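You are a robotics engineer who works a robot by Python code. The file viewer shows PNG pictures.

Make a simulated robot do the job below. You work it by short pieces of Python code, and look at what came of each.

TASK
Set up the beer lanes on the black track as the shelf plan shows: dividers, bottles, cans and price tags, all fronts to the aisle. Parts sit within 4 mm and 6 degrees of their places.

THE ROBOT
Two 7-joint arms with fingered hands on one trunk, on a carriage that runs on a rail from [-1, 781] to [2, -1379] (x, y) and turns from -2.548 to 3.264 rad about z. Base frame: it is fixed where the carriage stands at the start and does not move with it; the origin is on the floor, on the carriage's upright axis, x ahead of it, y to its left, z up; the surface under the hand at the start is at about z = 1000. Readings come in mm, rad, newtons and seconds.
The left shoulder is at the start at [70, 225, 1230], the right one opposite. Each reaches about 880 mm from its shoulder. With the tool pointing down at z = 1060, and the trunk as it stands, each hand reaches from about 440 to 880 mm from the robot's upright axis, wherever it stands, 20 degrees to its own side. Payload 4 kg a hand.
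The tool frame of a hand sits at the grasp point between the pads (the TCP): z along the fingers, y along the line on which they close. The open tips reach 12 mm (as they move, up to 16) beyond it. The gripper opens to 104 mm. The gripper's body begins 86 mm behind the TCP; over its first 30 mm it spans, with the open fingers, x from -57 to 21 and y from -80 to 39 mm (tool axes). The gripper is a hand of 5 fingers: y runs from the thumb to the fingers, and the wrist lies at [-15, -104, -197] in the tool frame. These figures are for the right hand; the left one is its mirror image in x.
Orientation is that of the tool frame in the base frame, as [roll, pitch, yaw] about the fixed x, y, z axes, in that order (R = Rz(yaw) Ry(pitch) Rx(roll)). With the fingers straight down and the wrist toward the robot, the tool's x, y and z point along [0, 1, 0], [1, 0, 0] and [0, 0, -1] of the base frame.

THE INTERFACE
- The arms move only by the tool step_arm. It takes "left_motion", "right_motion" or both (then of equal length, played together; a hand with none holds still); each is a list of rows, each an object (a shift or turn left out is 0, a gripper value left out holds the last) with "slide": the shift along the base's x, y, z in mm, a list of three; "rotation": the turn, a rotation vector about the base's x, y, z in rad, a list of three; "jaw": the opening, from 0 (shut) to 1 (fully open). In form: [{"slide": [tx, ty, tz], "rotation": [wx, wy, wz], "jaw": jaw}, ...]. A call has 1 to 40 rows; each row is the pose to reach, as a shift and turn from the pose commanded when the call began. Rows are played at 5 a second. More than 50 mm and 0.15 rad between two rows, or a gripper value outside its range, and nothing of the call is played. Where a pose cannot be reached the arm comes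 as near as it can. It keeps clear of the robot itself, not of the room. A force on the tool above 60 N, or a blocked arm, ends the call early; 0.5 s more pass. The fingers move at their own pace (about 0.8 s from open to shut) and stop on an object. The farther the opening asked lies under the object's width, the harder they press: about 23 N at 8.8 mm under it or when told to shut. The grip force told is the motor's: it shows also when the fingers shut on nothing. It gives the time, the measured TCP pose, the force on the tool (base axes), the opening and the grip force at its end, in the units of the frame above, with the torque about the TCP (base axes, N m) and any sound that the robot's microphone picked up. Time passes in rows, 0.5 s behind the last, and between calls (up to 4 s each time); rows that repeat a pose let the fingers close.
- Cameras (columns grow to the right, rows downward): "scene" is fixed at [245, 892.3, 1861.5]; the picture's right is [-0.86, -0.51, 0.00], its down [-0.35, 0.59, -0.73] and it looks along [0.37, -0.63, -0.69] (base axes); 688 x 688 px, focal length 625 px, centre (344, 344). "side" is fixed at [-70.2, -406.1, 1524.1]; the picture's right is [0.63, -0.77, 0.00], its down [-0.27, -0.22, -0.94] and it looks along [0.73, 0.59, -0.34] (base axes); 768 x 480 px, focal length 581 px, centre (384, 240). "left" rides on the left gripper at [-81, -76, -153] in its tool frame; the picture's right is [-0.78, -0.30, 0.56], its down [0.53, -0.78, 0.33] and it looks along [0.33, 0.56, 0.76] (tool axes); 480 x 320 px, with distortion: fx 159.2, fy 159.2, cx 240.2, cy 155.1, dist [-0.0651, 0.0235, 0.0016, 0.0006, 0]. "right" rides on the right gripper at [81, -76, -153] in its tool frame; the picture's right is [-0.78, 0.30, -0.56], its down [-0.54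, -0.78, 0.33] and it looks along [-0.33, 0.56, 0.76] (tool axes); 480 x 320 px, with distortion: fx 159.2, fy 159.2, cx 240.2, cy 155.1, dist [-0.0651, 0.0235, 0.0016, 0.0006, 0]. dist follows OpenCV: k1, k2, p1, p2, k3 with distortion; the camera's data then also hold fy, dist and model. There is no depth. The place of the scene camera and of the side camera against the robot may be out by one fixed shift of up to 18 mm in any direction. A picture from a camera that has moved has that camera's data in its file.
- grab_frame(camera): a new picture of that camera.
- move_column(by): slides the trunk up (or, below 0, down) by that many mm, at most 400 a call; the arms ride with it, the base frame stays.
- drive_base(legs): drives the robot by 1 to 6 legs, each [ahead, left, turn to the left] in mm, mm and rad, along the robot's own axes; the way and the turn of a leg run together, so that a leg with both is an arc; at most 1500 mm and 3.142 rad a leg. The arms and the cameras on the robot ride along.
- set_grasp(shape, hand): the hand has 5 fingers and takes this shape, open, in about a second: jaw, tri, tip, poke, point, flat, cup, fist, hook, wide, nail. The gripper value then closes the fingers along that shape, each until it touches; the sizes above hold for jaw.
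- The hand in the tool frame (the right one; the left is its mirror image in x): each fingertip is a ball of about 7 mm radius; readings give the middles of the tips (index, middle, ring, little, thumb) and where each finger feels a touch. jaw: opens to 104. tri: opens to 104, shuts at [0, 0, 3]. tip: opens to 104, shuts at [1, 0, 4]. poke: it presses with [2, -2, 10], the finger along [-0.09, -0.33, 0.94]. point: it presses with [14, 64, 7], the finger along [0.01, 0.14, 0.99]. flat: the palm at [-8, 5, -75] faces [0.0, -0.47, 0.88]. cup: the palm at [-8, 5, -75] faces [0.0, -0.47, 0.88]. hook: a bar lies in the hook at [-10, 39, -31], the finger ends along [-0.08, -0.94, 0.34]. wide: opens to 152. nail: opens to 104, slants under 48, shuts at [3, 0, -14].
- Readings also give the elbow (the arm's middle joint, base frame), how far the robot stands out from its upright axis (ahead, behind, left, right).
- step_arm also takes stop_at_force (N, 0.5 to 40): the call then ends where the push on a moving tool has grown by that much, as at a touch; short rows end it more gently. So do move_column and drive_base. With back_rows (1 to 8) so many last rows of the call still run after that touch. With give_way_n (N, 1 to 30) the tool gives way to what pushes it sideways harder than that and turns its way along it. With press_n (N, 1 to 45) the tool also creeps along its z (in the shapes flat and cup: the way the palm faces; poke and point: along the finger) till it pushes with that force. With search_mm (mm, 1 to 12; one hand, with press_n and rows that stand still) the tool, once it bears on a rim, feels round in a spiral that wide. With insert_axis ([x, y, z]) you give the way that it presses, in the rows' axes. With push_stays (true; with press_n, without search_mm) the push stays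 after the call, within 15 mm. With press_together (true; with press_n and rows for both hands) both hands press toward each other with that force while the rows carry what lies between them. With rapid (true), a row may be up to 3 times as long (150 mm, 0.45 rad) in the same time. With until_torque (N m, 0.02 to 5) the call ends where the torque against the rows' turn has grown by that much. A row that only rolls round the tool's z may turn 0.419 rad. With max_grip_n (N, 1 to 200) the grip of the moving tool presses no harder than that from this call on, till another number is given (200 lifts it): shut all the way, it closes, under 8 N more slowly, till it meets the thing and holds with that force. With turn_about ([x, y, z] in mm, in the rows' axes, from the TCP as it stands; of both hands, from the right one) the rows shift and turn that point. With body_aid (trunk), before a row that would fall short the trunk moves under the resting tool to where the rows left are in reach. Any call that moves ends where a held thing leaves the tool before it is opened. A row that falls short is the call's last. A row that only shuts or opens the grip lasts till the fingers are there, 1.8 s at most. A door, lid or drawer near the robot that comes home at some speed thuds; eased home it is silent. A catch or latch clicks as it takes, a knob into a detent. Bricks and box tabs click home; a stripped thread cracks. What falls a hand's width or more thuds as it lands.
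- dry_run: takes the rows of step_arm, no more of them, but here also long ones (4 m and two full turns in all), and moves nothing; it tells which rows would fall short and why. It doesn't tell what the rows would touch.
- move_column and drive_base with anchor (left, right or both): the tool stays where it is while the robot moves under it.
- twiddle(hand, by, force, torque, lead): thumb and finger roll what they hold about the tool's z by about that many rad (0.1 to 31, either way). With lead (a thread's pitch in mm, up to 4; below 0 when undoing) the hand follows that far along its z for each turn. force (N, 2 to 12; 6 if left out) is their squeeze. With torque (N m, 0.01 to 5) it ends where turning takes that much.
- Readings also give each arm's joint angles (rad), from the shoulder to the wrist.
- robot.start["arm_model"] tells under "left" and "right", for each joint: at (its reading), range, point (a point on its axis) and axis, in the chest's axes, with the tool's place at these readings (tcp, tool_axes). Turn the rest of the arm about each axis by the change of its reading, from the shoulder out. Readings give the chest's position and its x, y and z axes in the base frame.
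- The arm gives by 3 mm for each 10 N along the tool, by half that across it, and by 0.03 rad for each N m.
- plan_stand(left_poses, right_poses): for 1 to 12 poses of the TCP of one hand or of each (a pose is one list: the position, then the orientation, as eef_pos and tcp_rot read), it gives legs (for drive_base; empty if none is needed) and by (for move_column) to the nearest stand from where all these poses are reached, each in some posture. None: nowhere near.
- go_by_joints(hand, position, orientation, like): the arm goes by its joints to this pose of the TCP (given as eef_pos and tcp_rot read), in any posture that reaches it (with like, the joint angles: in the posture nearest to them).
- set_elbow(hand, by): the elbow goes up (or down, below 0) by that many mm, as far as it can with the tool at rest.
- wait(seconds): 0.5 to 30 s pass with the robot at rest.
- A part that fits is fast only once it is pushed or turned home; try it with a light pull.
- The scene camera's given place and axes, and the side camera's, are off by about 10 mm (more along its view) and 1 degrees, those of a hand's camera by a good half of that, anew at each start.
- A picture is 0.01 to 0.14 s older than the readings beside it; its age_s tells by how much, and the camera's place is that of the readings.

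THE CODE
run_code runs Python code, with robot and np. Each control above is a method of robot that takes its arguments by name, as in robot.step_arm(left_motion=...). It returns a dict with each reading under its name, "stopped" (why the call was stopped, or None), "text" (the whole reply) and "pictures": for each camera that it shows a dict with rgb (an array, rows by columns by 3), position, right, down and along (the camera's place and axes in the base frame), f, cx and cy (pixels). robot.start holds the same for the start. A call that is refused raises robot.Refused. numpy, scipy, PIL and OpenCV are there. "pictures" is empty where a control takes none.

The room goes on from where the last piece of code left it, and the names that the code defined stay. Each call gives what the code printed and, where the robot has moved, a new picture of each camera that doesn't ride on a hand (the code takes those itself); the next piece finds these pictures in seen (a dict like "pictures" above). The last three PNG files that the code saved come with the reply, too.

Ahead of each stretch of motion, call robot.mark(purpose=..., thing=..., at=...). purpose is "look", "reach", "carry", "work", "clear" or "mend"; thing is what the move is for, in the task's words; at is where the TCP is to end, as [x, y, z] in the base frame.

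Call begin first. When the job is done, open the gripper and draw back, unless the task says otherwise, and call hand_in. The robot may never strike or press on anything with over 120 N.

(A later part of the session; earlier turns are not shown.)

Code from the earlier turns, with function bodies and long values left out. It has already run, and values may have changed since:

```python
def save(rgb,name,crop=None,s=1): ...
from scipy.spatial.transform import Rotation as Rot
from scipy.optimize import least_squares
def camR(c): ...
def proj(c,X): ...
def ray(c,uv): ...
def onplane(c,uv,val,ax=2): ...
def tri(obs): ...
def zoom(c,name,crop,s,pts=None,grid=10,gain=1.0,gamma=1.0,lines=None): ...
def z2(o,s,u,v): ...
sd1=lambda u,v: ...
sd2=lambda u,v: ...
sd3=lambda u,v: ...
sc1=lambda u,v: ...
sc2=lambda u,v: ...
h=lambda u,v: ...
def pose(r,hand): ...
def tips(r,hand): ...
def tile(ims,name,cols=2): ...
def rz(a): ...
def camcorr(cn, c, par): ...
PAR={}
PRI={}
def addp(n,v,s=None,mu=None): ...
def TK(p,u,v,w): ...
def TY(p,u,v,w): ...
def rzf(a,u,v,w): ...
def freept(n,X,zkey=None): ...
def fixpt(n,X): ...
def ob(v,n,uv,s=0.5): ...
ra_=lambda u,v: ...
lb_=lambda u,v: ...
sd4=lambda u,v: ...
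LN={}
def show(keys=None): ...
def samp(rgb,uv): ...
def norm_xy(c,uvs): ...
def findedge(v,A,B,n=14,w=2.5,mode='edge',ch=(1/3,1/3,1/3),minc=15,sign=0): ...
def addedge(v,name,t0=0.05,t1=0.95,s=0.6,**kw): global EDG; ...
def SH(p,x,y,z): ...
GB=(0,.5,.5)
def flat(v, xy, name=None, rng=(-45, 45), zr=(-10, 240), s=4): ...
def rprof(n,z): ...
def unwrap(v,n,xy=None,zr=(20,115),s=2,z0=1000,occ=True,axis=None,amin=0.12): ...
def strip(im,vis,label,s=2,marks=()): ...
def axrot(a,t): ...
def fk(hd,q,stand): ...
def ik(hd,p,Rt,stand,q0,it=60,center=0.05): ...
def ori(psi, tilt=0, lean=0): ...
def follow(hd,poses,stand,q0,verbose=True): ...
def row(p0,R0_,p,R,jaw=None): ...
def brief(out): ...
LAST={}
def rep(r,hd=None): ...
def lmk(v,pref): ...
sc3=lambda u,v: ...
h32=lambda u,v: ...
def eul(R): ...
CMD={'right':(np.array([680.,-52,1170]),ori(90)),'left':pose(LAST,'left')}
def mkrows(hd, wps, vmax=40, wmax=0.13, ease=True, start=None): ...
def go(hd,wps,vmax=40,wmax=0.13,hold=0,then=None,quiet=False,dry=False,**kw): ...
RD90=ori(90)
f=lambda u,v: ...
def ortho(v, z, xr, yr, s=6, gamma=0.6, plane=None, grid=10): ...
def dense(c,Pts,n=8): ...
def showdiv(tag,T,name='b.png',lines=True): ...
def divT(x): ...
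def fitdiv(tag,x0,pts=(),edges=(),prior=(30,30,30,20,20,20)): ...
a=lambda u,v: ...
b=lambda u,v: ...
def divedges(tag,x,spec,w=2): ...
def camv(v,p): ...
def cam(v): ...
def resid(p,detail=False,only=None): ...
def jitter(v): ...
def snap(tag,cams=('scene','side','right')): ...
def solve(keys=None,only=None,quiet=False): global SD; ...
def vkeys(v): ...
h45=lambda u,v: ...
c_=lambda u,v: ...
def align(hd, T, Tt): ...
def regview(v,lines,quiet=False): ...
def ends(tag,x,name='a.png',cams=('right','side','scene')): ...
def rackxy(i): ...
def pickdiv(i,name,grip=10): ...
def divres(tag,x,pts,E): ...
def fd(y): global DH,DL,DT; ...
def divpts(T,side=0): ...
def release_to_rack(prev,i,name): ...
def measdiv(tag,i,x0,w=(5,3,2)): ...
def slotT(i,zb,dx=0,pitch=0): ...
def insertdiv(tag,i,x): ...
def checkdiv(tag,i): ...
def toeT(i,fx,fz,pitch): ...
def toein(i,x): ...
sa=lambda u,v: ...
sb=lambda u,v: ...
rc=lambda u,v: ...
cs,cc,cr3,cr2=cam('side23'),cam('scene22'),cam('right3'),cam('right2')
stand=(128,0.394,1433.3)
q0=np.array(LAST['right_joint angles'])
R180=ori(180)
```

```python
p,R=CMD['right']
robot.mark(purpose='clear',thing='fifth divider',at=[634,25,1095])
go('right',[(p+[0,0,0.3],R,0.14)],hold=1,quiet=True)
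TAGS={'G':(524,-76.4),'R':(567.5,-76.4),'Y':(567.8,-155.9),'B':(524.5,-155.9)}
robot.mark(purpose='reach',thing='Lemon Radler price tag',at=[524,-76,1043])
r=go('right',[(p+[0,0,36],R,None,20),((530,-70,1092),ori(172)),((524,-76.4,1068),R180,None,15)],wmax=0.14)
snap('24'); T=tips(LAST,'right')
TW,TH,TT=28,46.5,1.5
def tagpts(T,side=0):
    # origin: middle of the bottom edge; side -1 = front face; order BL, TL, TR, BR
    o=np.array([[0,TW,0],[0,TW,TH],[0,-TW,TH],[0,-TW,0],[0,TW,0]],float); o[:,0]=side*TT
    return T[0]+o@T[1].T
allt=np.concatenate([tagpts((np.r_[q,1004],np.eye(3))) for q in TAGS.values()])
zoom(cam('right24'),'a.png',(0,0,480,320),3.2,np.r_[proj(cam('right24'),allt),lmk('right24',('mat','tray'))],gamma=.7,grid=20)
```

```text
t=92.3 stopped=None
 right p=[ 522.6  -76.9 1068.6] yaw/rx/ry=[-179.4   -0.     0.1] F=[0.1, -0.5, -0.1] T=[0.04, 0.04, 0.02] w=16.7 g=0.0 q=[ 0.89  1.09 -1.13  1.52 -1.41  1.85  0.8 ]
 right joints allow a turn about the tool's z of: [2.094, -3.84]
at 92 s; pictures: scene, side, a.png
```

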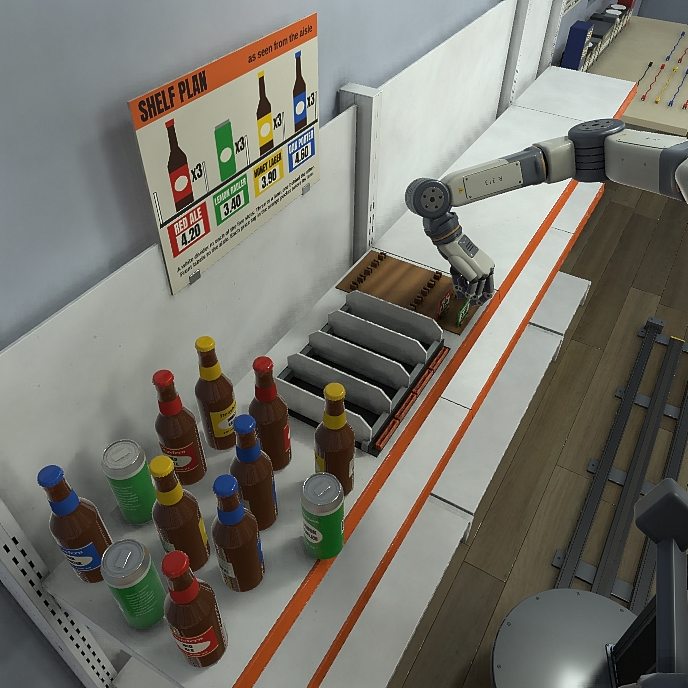

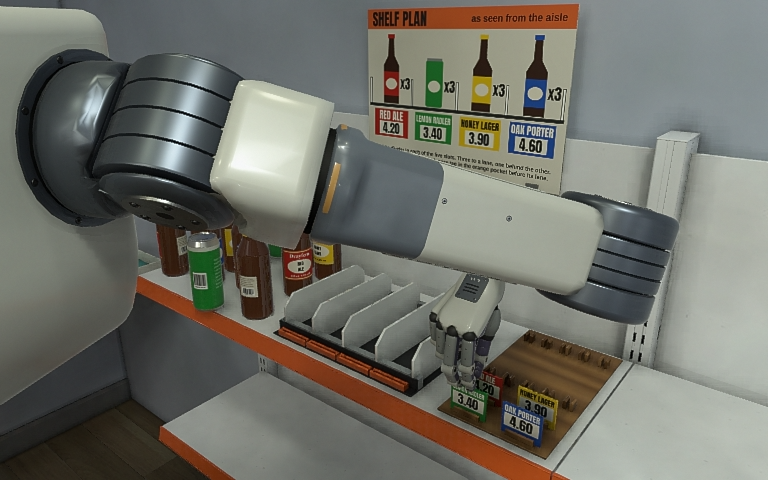

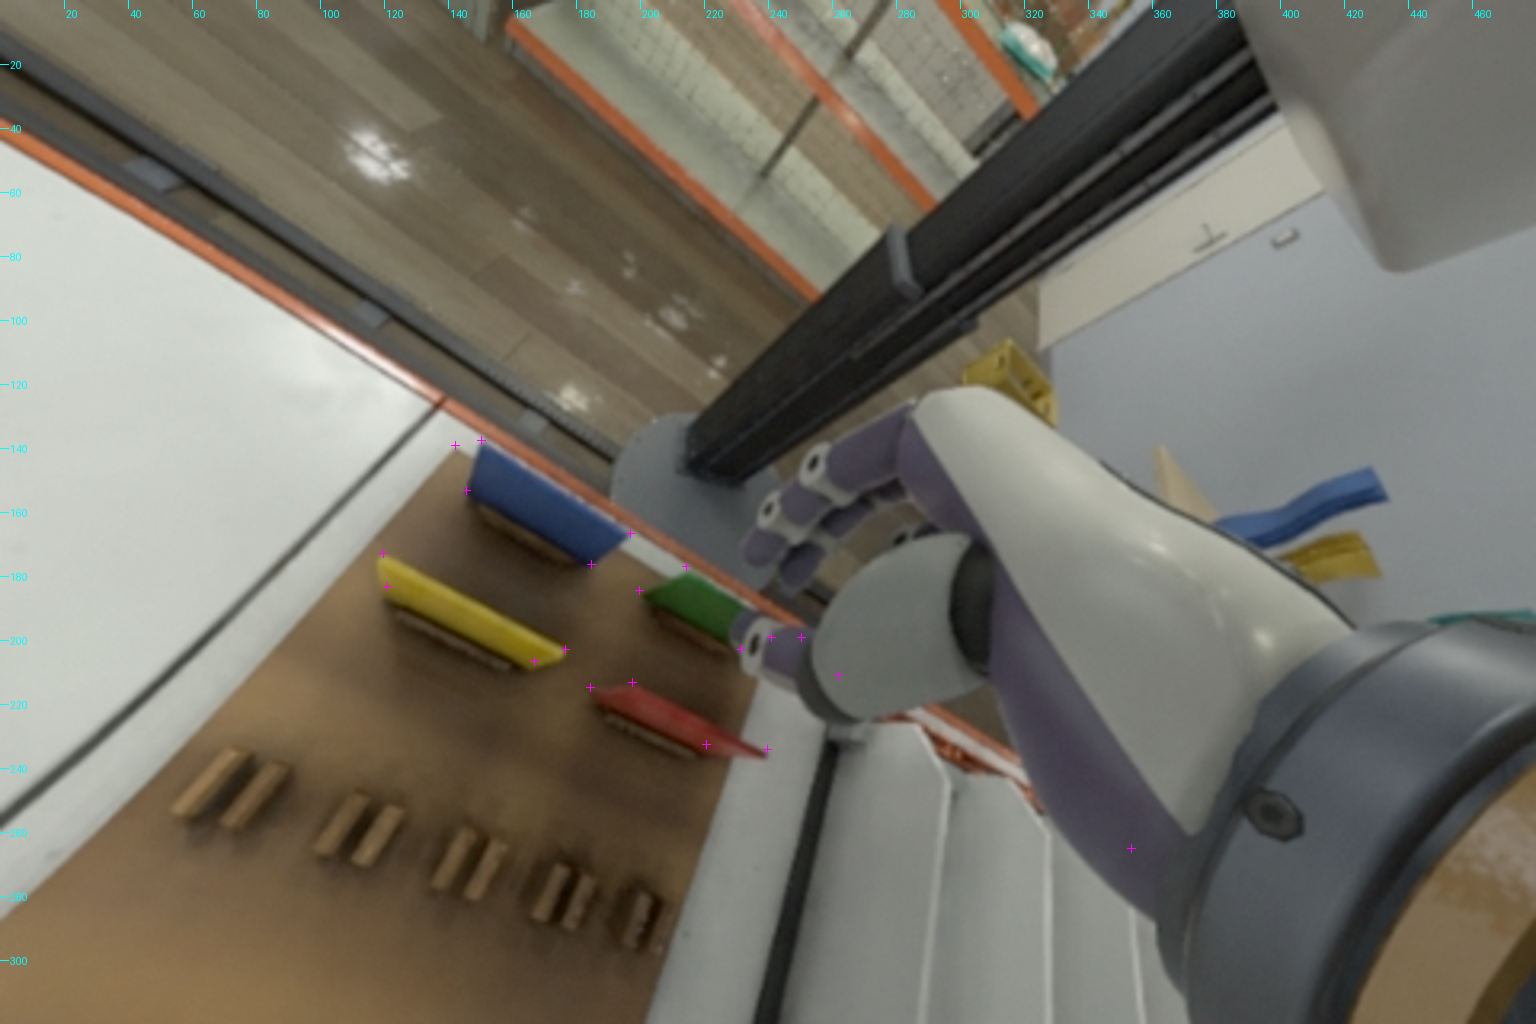

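```python
regview('right24',[('front',-.35,.1,dict(n=20,ch=GB,w=3,sign=0)),('trayR',.03,.6,dict(s=.8,w=3)),('trayL',.3,.55,dict(s=.8,w=3))])
tile([zoom(cam('scene24'),None,(450,260,510,320),12,proj(cam('scene24'),T[[0,1,4]]),gamma=.7,grid=5),zoom(cam('side24'),None,(435,345,495,405),12,proj(cam('side24'),T[[0,1,4]]),gamma=.7,grid=5)],'b.png',2)
print(LAST['right_fingertips'])
```

```text
right24 [np.float64(-1.8), np.float64(-0.4), np.float64(-1.2), np.float64(-0.7), np.float64(1.0), np.float64(-0.4)] [('front', np.float64(0.07), np.float64(0.23)), ('trayR', np.float64(0.09), np.float64(0.06)), ('trayL', np.float64(-0.2), np.float64(0.07))]
[[7.8, 13.9, 4.1], [-8.2, 13.8, 3.1], [-24.9, -7.1, -55.8], [-36.2, -9.1, -62.4], [0.6, -14.9, 2.5]]
at 92 s; pictures: b.png
```

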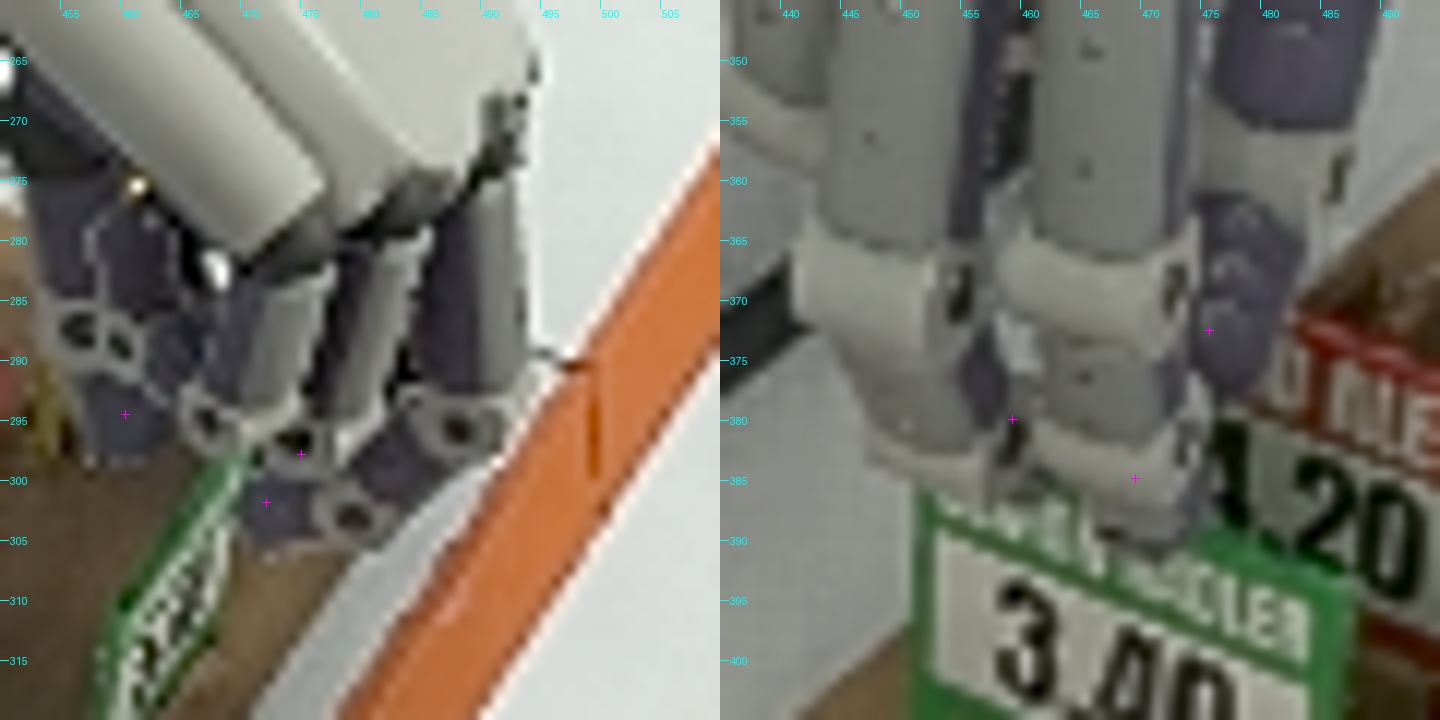

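```python
POCK={'R':(516.6,269.1),'G':(516.6,198.9),'Y':(516.6,128.6),'B':(516.6,58.2)}
TN={'R':'Red Ale price tag','G':'Lemon Radler price tag','Y':'Honey Lager price tag','B':'Oak Porter price tag'}
def picktag(k,off=(1.0,0.6)):
    g=np.array(TAGS[k])+off; s=POCK[k]
    r=go('right',[((g[0],g[1],1044),R180)],vmax=12,stop_at_force=5,quiet=True)
    if r['stopped']: rep(r,'right'); return False
    r=go('right',[((g[0],g[1],1042.5),R180,0.07)],then=0,max_grip_n=9)
    if sum(t is not None for t in (r.get('right_touch') or []))<3: print('no grip'); return False
    robot.mark(purpose='carry',thing=TN[k],at=[round(s[0]),round(s[1]),1043])
    wp=[((g[0],g[1],1058),R180,None,8),((g[0]-(0 if g[0]<540 else 3),g[1],1092),R180,None,20),((516,g[1]+60,1104),R180,None,30),((515,s[1]-25,1104),R180,None,35),((515,s[1],1092),R180,None,20),((s[0],s[1],1064),R180,None,14)]
    r=go('right',wp); print(r['right_fingertips'])
    return True
def showtag(tag,x,name='a.png'):
    T=divT(x); ims=[]
    for cn,wh,sc in[('side',60,11),('right',80,8.25),('scene',44,15)]:
        c=cam(cn+tag); q=proj(c,tagpts(T)); m=(q.min(0)+q.max(0))/2; cr=(int(m[0]-wh/2),int(m[1]-wh/2)); cr+=(cr[0]+wh,cr[1]+wh)
        ims.append(zoom(c,None,cr,sc,np.r_[proj(c,tagpts(T,1)),proj(c,tagpts(T,-1))],gamma=.7,grid=5)); print(cn,cr[:2],sc,end=' ')
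    tile(ims,name,2)
ok=picktag('G')
snap('25'); x=np.r_[POCK['G'],1025.5,0,0,0]; showtag('25',x)
```

```text
t=95.0 stopped=None
 right p=[ 525.4  -78.6 1040.9] yaw/rx/ry=[-179.6   -0.     0.1] F=[-0.6, 1.4, 0.8] T=[0.04, 0.03, -0.01] w=0.1 g=9.0 q=[ 0.85  1.06 -1.14  1.47 -1.44  1.81  0.76]
 right_touch: [[9.5, 0.6, 4.3], [-8.4, 1.6, 3.0], None, None, [-0.3, -2.2, 2.9]]
 right joints allow a turn about the tool's z of: [2.094, -3.84]
t=98.7 stopped=None
 right p=[ 515.6  195.4 1062.8] yaw/rx/ry=[-179.6   -0.     0.1] F=[-0.1, 0.8, 1.2] T=[-0.01, -0.01, 0.03] w=0.1 g=8.9 q=[ 1.13  0.46 -1.34  1.2  -1.37  1.75  1.13]
 right_touch: [[6.9, 0.3, 4.3], [-8.0, 0.7, 4.3], None, None, [0.5, -2.9, 2.3]]
 right joints allow a turn about the tool's z of: [1.745, -4.363]
[[9.2, 4.9, 4.3], [-7.7, 5.7, 4.5], [-24.8, -6.1, -65.6], [-36.6, -6.1, -71.0], [-0.1, -8.5, 2.3]]
side (292, 298) 11 right (197, 146) 8.25 scene (385, 370) 15
at 99 s; pictures: scene, side, a.png
```

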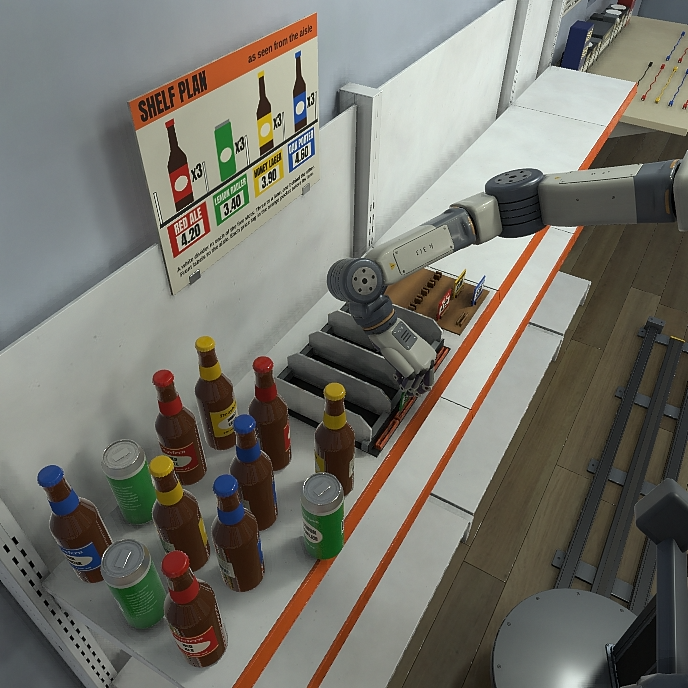

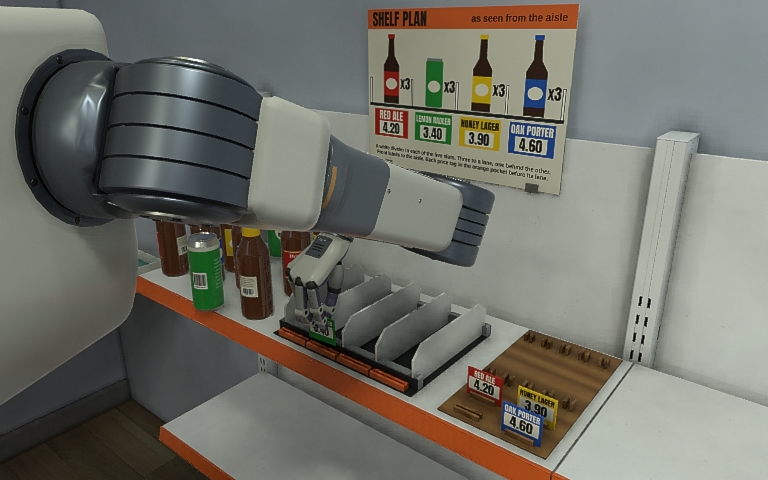

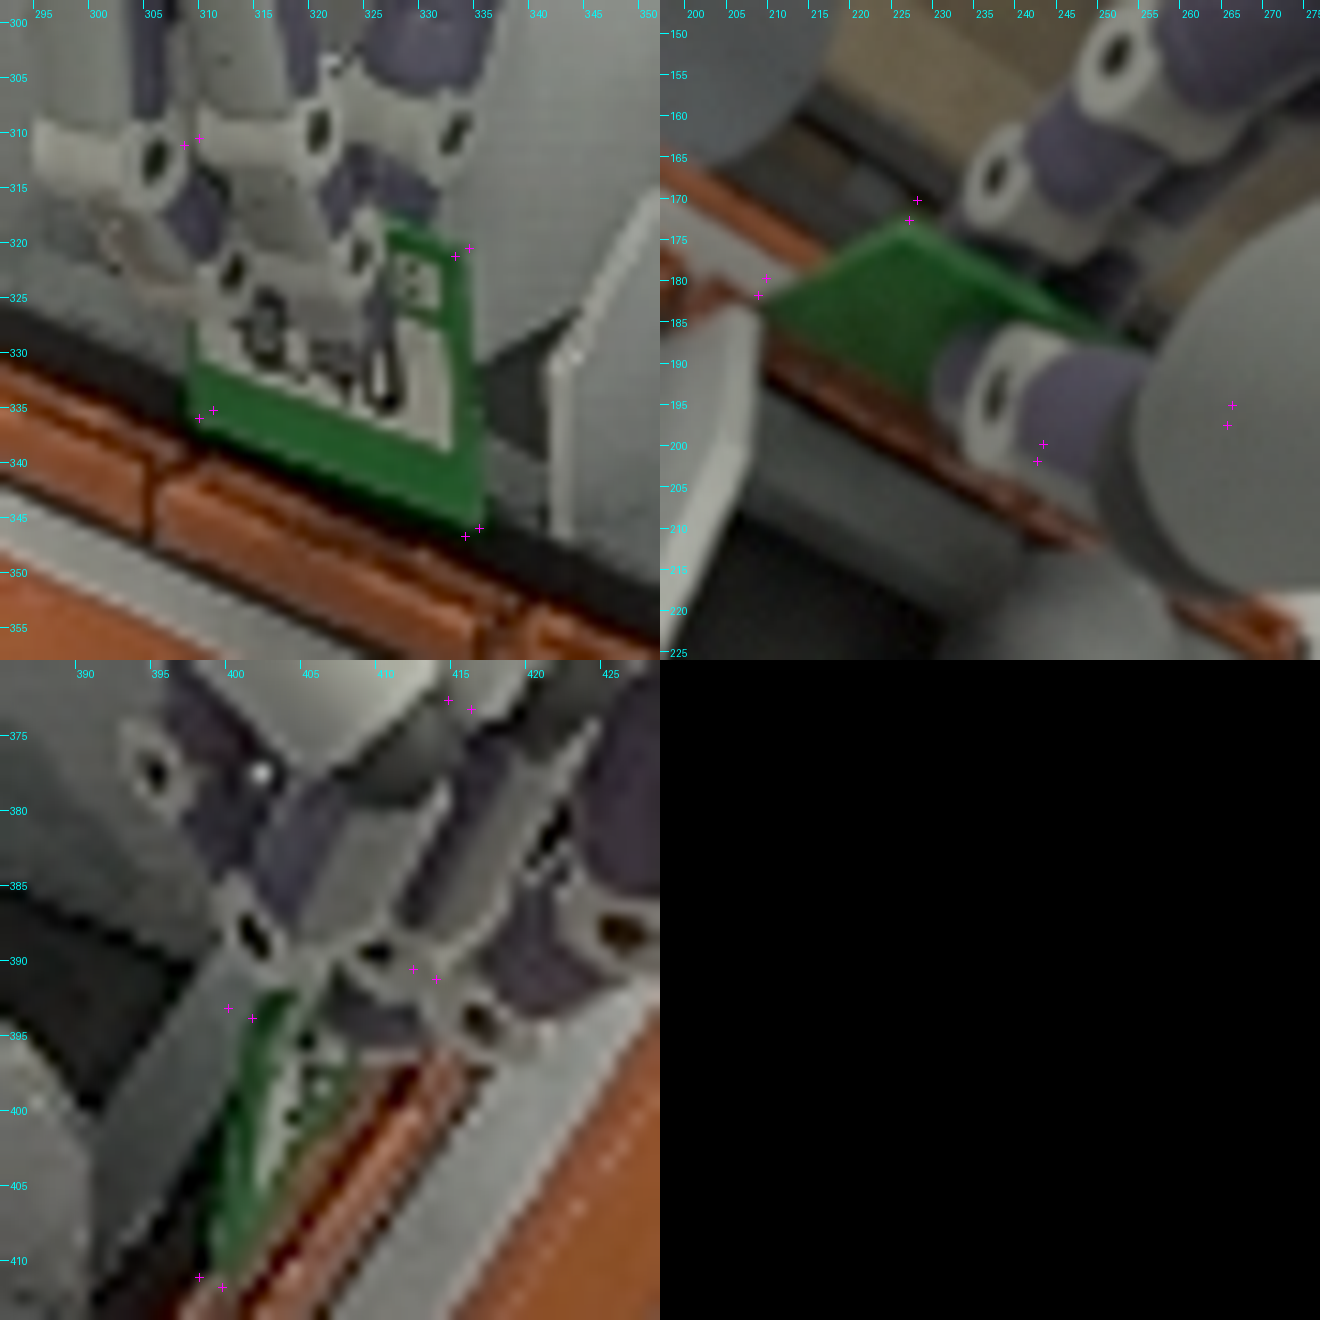

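```python
def regtag(tag,k):
    t=(POCK[k][1]+200)/950
    regview('right'+tag,[('front',max(t-.45,-.3),t-.08,dict(n=20,ch=GB,w=2.5))])
CH={'G':(-.7,1,-.3),'R':(1,-.7,-.3),'Y':(.5,.5,-1),'B':(-.7,-.3,1)}
def tagedges(tag,x,k,spec,w=2):
    T=divT(x); E=[]
    for cn,i,sd,t0,t1 in spec:
        Q=tagpts(T,sd); A,B=Q[i],Q[i+1]; uv=findedge(cn+tag,A+(B-A)*t0,A+(B-A)*t1,n=6,w=w,minc=12,ch=CH[k])
        if len(uv)>=3: E.append((cn,i,sd,norm_xy(cam(cn+tag),uv),.7))
        else: print('none',cn,i)
    return E
def fittag(tag,x0,pts=(),edges=(),prior=(4,4,4,9,9,9)):
    x0=np.array(x0,float)
    def f(x):
        T=divT(x); r=[(x-x0)/np.array(prior)]
        for cn,k,sd,uv in pts: r.append((proj(cam(cn+tag),tagpts(T,sd)[k])[0]-uv)/.5)
        for cn,k,sd,xy,s in edges:
            Q=tagpts(T,sd); c=cam(cn+tag); R=camR(c); nn=np.cross(R@(Q[k]-c['position']),R@(Q[k+1]-c['position'])); nn/=np.hypot(nn[0],nn[1])
            r.append((xy@nn[:2]+nn[2])*c['f']/s)
        return np.concatenate(r)
    s=least_squares(f,x0,loss='soft_l1'); T=divT(s.x); Q=tagpts(T)
    print('tag',s.x[:3],'rx/ry/rz deg',np.degrees(s.x[3:]/100),'sd',np.sqrt(np.diag(np.linalg.inv(s.jac.T@s.jac))),'rms %.2f'%np.sqrt(np.mean(s.fun[6:]**2)),'BL',Q[0],'BR',Q[3])
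    return s.x
zoom(cam('right25'),'b.png',(0,0,480,320),3,lmk('right25',('mat','stF','tray')),gamma=.7,grid=20)
regtag('25','G')
pts=[('side',0,-1,(309.2,336.6)),('side',3,-1,(334.8,346.8)),('side',2,-1,(333.3,321)),('right',2,1,(226.8,175)),('right',3,1,(209.3,182.7)),('scene',0,-1,(400.3,411.5)),('scene',1,1,(401.8,392.3))]
x=fittag('25',x,pts)
TSPEC=[('side',3,-1,.1,.9),('side',2,1,.15,.85),('side',0,-1,.05,.3),('right',1,-1,.5,.92),('right',2,-1,.15,.5),('right',3,1,.1,.5),('scene',0,1,.1,.85)]
E=tagedges('25',x,'G',TSPEC); x=fittag('25',x,pts,E); showtag('25',x)
```

```text
right25 [np.float64(-1.6), np.float64(0.0), np.float64(0.5), np.float64(-0.1), np.float64(0.8), np.float64(-0.1)] [('front', np.float64(-0.03), np.float64(0.58))]
tag [ 515.6  199.  1026.3] rx/ry/rz deg [0.2 0.6 1.6] sd [0.6 0.7 0.7 1.6 2.1 2. ] rms 1.06 BL [ 514.8  227.  1026.4] BR [ 516.4  171.  1026.1]
tag [ 516.1  199.  1025.8] rx/ry/rz deg [-0.  -0.5  2.5] sd [0.3 0.4 0.4 1.2 1.  1. ] rms 0.71 BL [ 514.9  226.9 1025.8] BR [ 517.3  171.  1025.8]
side (291, 298) 11 right (197, 147) 8.25 scene (385, 370) 15
at 99 s; pictures: b.png, a.png
```

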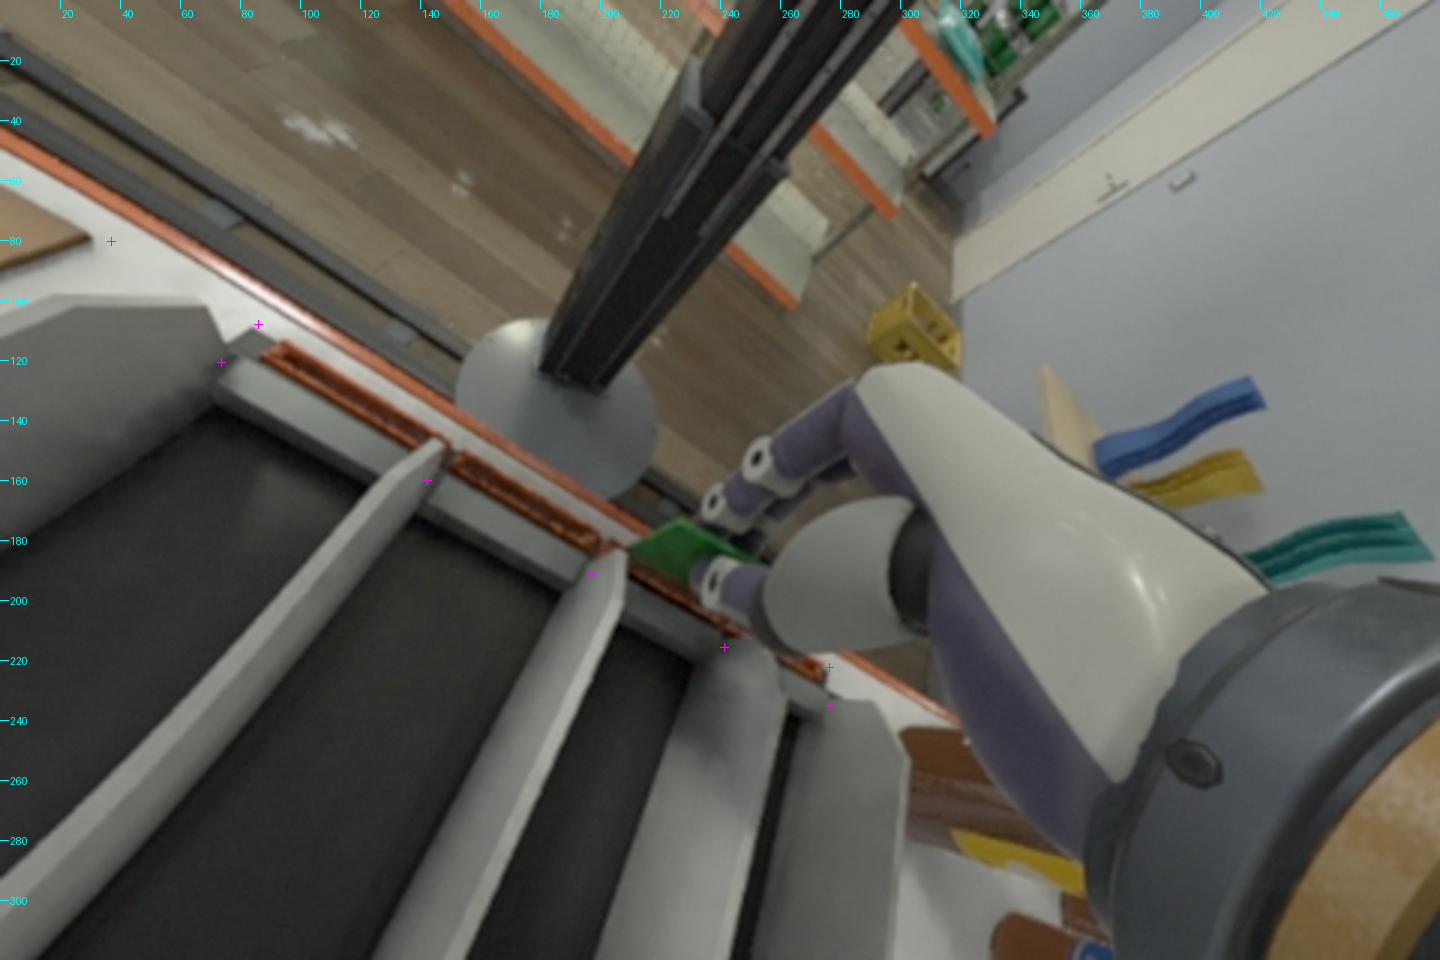

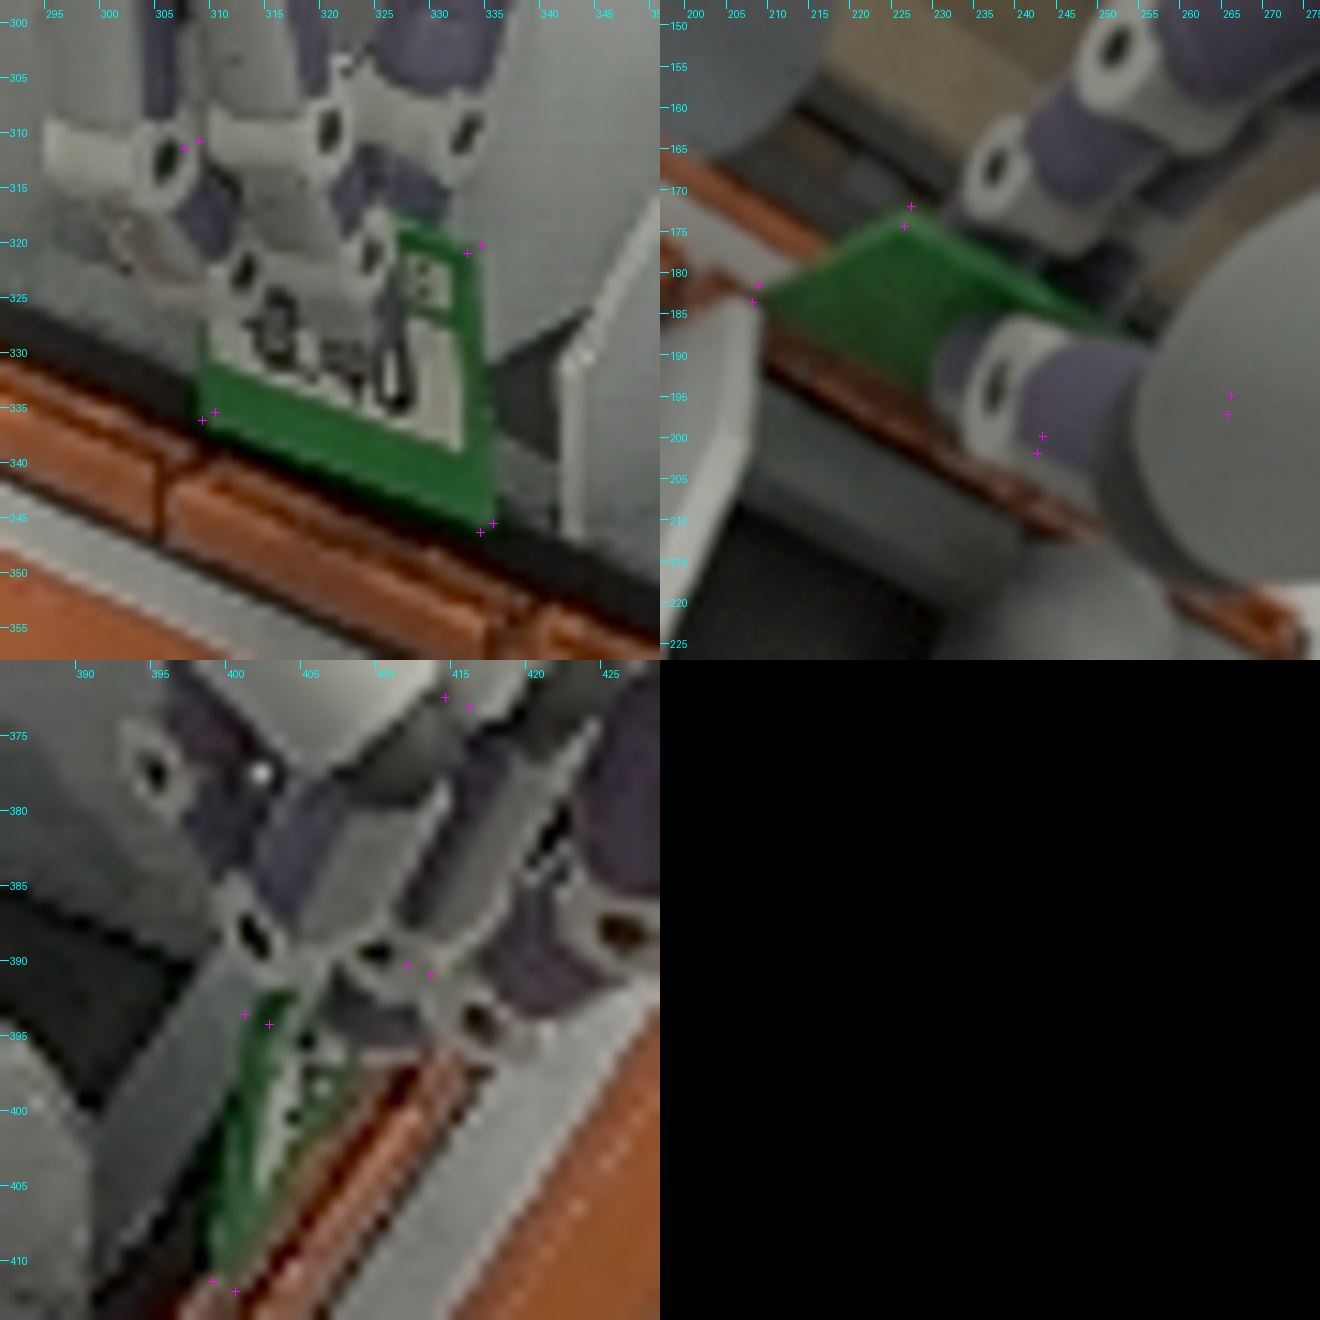

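```python
for i in range(5): LN['sd%d'%i]=lambda p,i=i:(slotT(i,0)[0]+[-84,0,64.5],slotT(i,0)[0]+[84,0,64.5])
for a in 'xyz': PRI['right25_d'+a]=(0,2.5)
ob('right25','matFR',(83.3,109),.7); ob('right25','trayFL',(31,79),1.2)
regview('right25',[('front',.02,.3,dict(n=20,ch=GB,w=2.5)),('sd3',.02,.6,dict(mode='ridge',w=3,s=1.5)),('sd2',.02,.5,dict(mode='ridge',w=3,s=1.5))])
x=fittag('25',x,pts,tagedges('25',x,'G',TSPEC))
tile([ortho(v,1014.5,(505,535),(100,220),s=11,grid=5) for v in ['right25','scene1','side0','right14']],'a.png',1)
```

```text
right25 [np.float64(-3.2), np.float64(-0.8), np.float64(-2.5), np.float64(1.0), np.float64(-0.2), np.float64(-1.0)] [('matFR', np.float64(0.3), np.float64(0.17)), ('trayFL', np.float64(1.59), np.float64(0.01)), ('front', np.float64(-0.14), np.float64(0.6)), ('sd3', np.float64(-1.47), np.float64(0.17)), ('sd2', np.float64(0.24), np.float64(0.08))]
tag [ 515.8  198.4 1025.8] rx/ry/rz deg [ 0.8 -0.1  1.8] sd [0.3 0.5 0.4 1.2 1.1 1. ] rms 0.70 BL [ 515.   226.4 1026.3] BR [ 516.7  170.5 1025.4]
at 99 s; pictures: a.png
```

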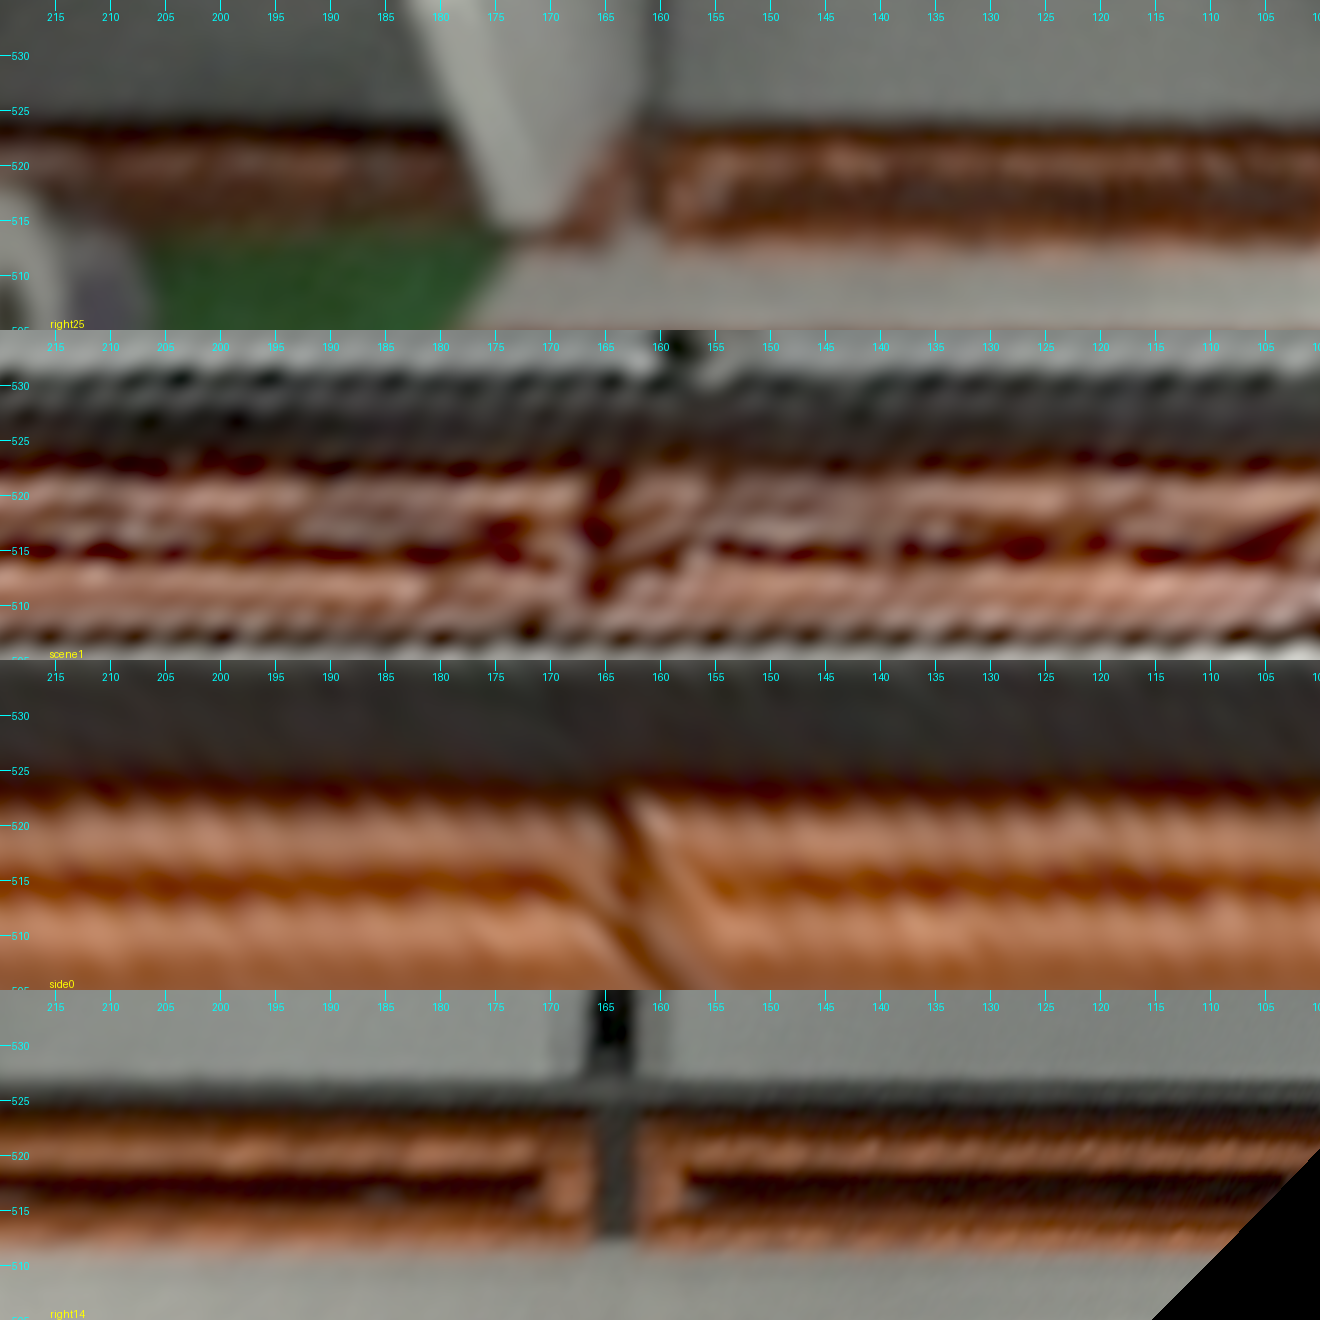

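```python
def tagT(k,dy,z,tilt):
    # right bottom corner at its place + dy, height z; tilt lifts the left corner
    R=rz(PAR['ta']/1000)@Rot.from_euler('x',tilt,degrees=True).as_matrix()
    return np.array([516.3,POCK[k][1]-TW+dy,z])+R@[0,TW,0],R
def tagin(k,x):
    w=[align('right',divT(x),tagT(k,*a))+(None,v) for a,v in[((1.8,1017.5,6),4),((1.8,1009,6),3),((-.7,1008.5,6),2.5),((-.8,1004,0),2.5),((-.8,1001.5,0),2.5)]]
    return go('right',w,wmax=0.035,stop_at_force=5)
x=(x+np.r_[516.1,199,1025.8,0,-.9,4.3])/2
r=tagin('G',x); snap('26'); x=np.r_[516.3,POCK['G'][1],1004,0,0,0]; showtag('26',x)
```

```text
t=101.5 stopped=None
 right p=[ 517.3  196.1 1041.4] yaw/rx/ry=[178.   -0.7   0.3] F=[0.1, 0.2, 2.5] T=[-0.04, 0.0, 0.02] w=0.1 g=9.0 q=[ 1.1   0.44 -1.35  1.15 -1.38  1.71  1.13]
 right_touch: [[9.8, 0.6, 3.3], [-9.0, 1.1, 4.4], None, None, [0.6, -2.7, 3.1]]
 right joints allow a turn about the tool's z of: [1.745, -4.538]
side (292, 310) 11 right (198, 145) 8.25 scene (384, 378) 15
at 102 s; pictures: scene, side, a.png
```

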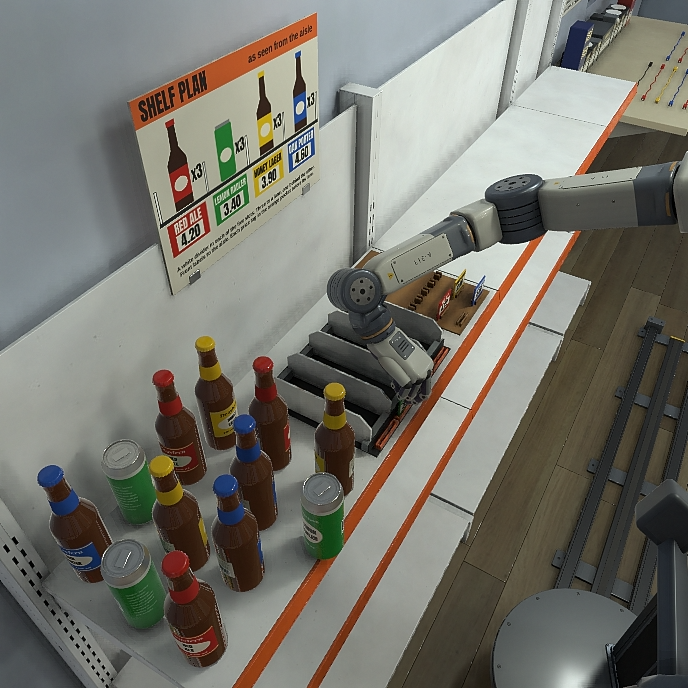

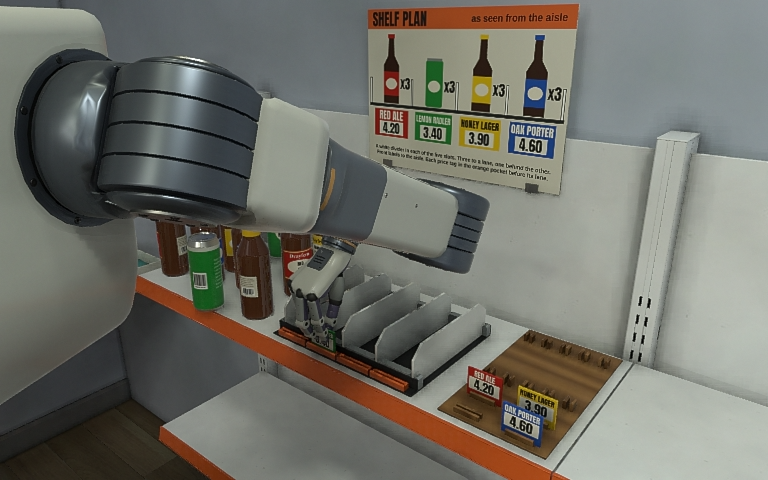

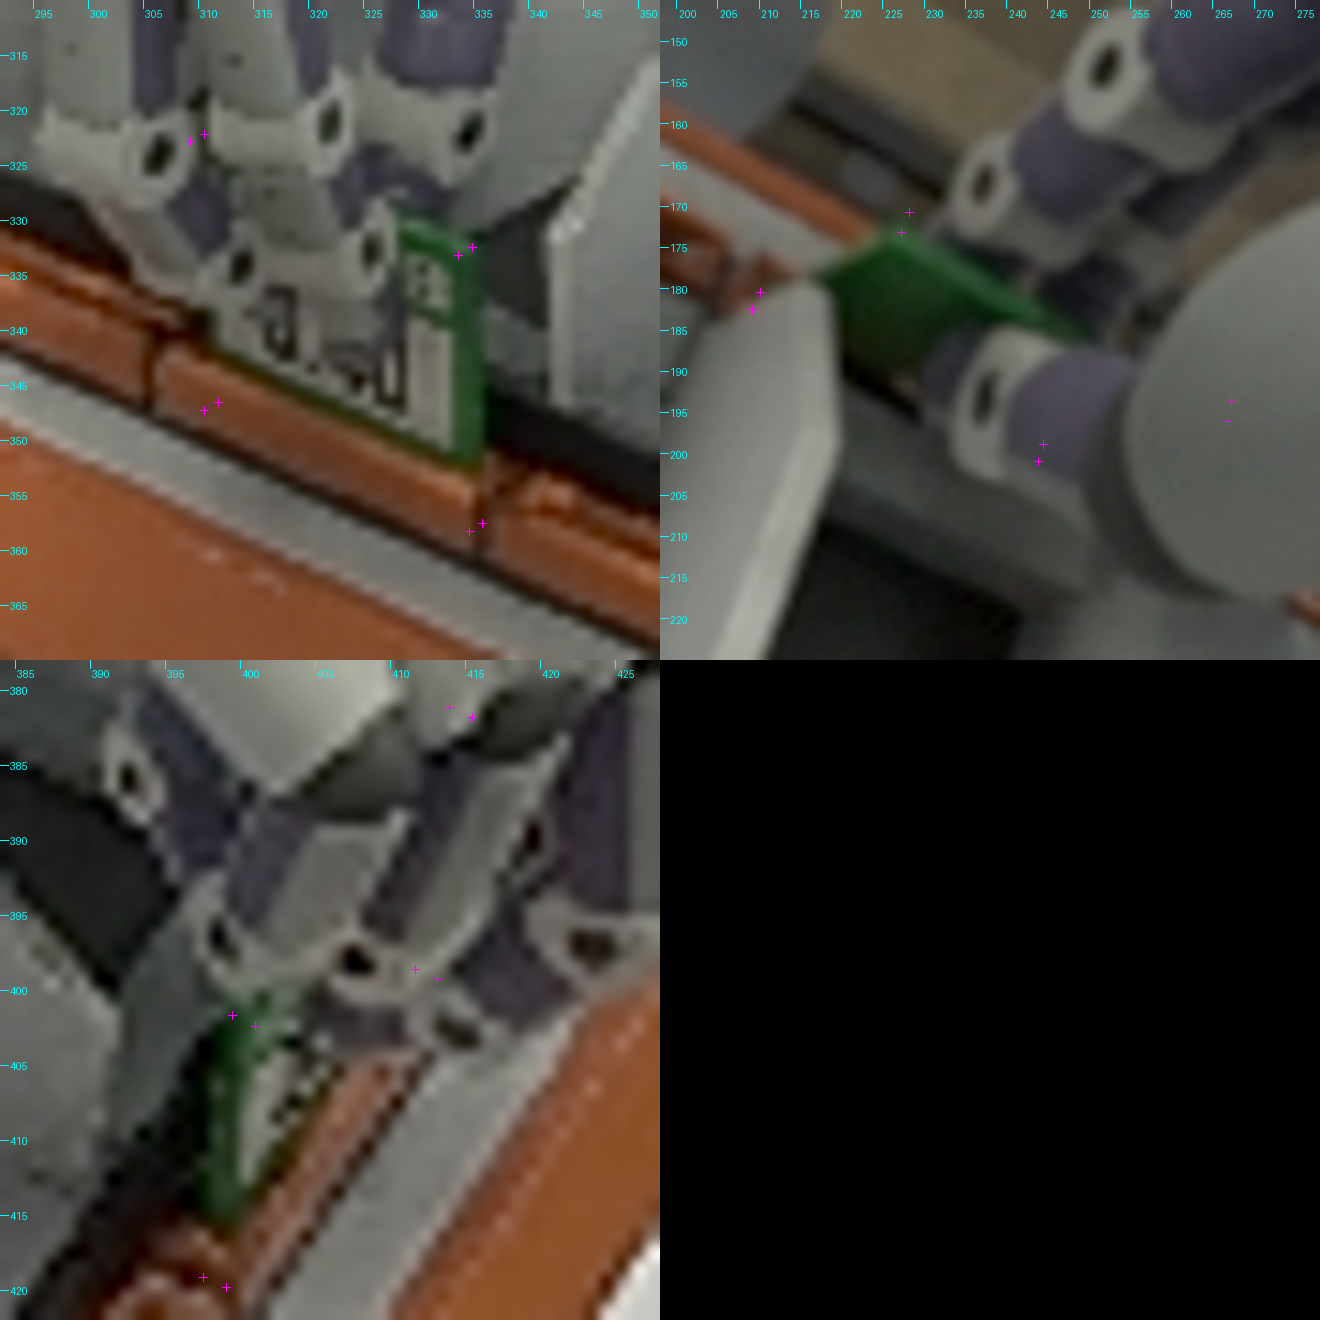

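```python
def next_tag(prev,k,off=(1.0,0.6)):
    p,R=CMD['right']; g=np.array(TAGS[k])+off
    robot.mark(purpose='clear',thing=TN[prev],at=[round(p[0]),round(p[1]),1090])
    go('right',[(p+[0,0,0.3],R,0.14)],hold=1,quiet=True)
    robot.mark(purpose='reach',thing=TN[k],at=[round(g[0]),round(g[1]),1043])
    go('right',[(p+[-1,0,48],R,None,22),((g[0]-5,g[1]+30,1094),R180,None,38),((g[0],g[1],1068),R180,None,16)],quiet=True)
next_tag('G','R'); ok=picktag('R')
snap('27'); x=np.r_[POCK['R'],1025.5,0,0,0]; showtag('27',x)
```

```text
t=108.4 stopped=None
 right p=[ 569.3  -77.7 1041.3] yaw/rx/ry=[-179.6   -0.3    0.2] F=[-0.5, -0.8, 0.8] T=[-0.03, 0.01, -0.01] w=0.0 g=8.9 q=[ 1.03  0.98 -1.31  1.25 -1.41  1.81  0.65]
 right_touch: [[9.1, 0.5, 5.4], [-9.1, 0.5, 4.2], None, None, [-0.1, -1.9, 2.7]]
 right joints allow a turn about the tool's z of: [2.094, -3.665]
t=112.8 stopped=None
 right p=[ 515.9  265.7 1065.2] yaw/rx/ry=[-179.6   -0.3    0.2] F=[-0.1, 0.3, -0.2] T=[0.03, 0.03, 0.03] w=0.0 g=9.2 q=[ 1.18  0.24 -1.36  0.97 -1.37  1.75  1.11]
 right_touch: [[9.1, 0.1, 3.4], [-9.0, 1.5, 3.6], None, None, [0.1, -2.3, 3.0]]
 right joints allow a turn about the tool's z of: [1.571, -4.538]
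[[9.6, 5.5, 3.4], [-8.6, 5.4, 3.5], [-25.0, -5.5, -65.5], [-37.3, -5.8, -69.9], [0.3, -6.4, 2.6]]
side (262, 286) 11 right (198, 146) 8.25 scene (366, 397) 15
at 113 s; pictures: scene, side, a.png
```

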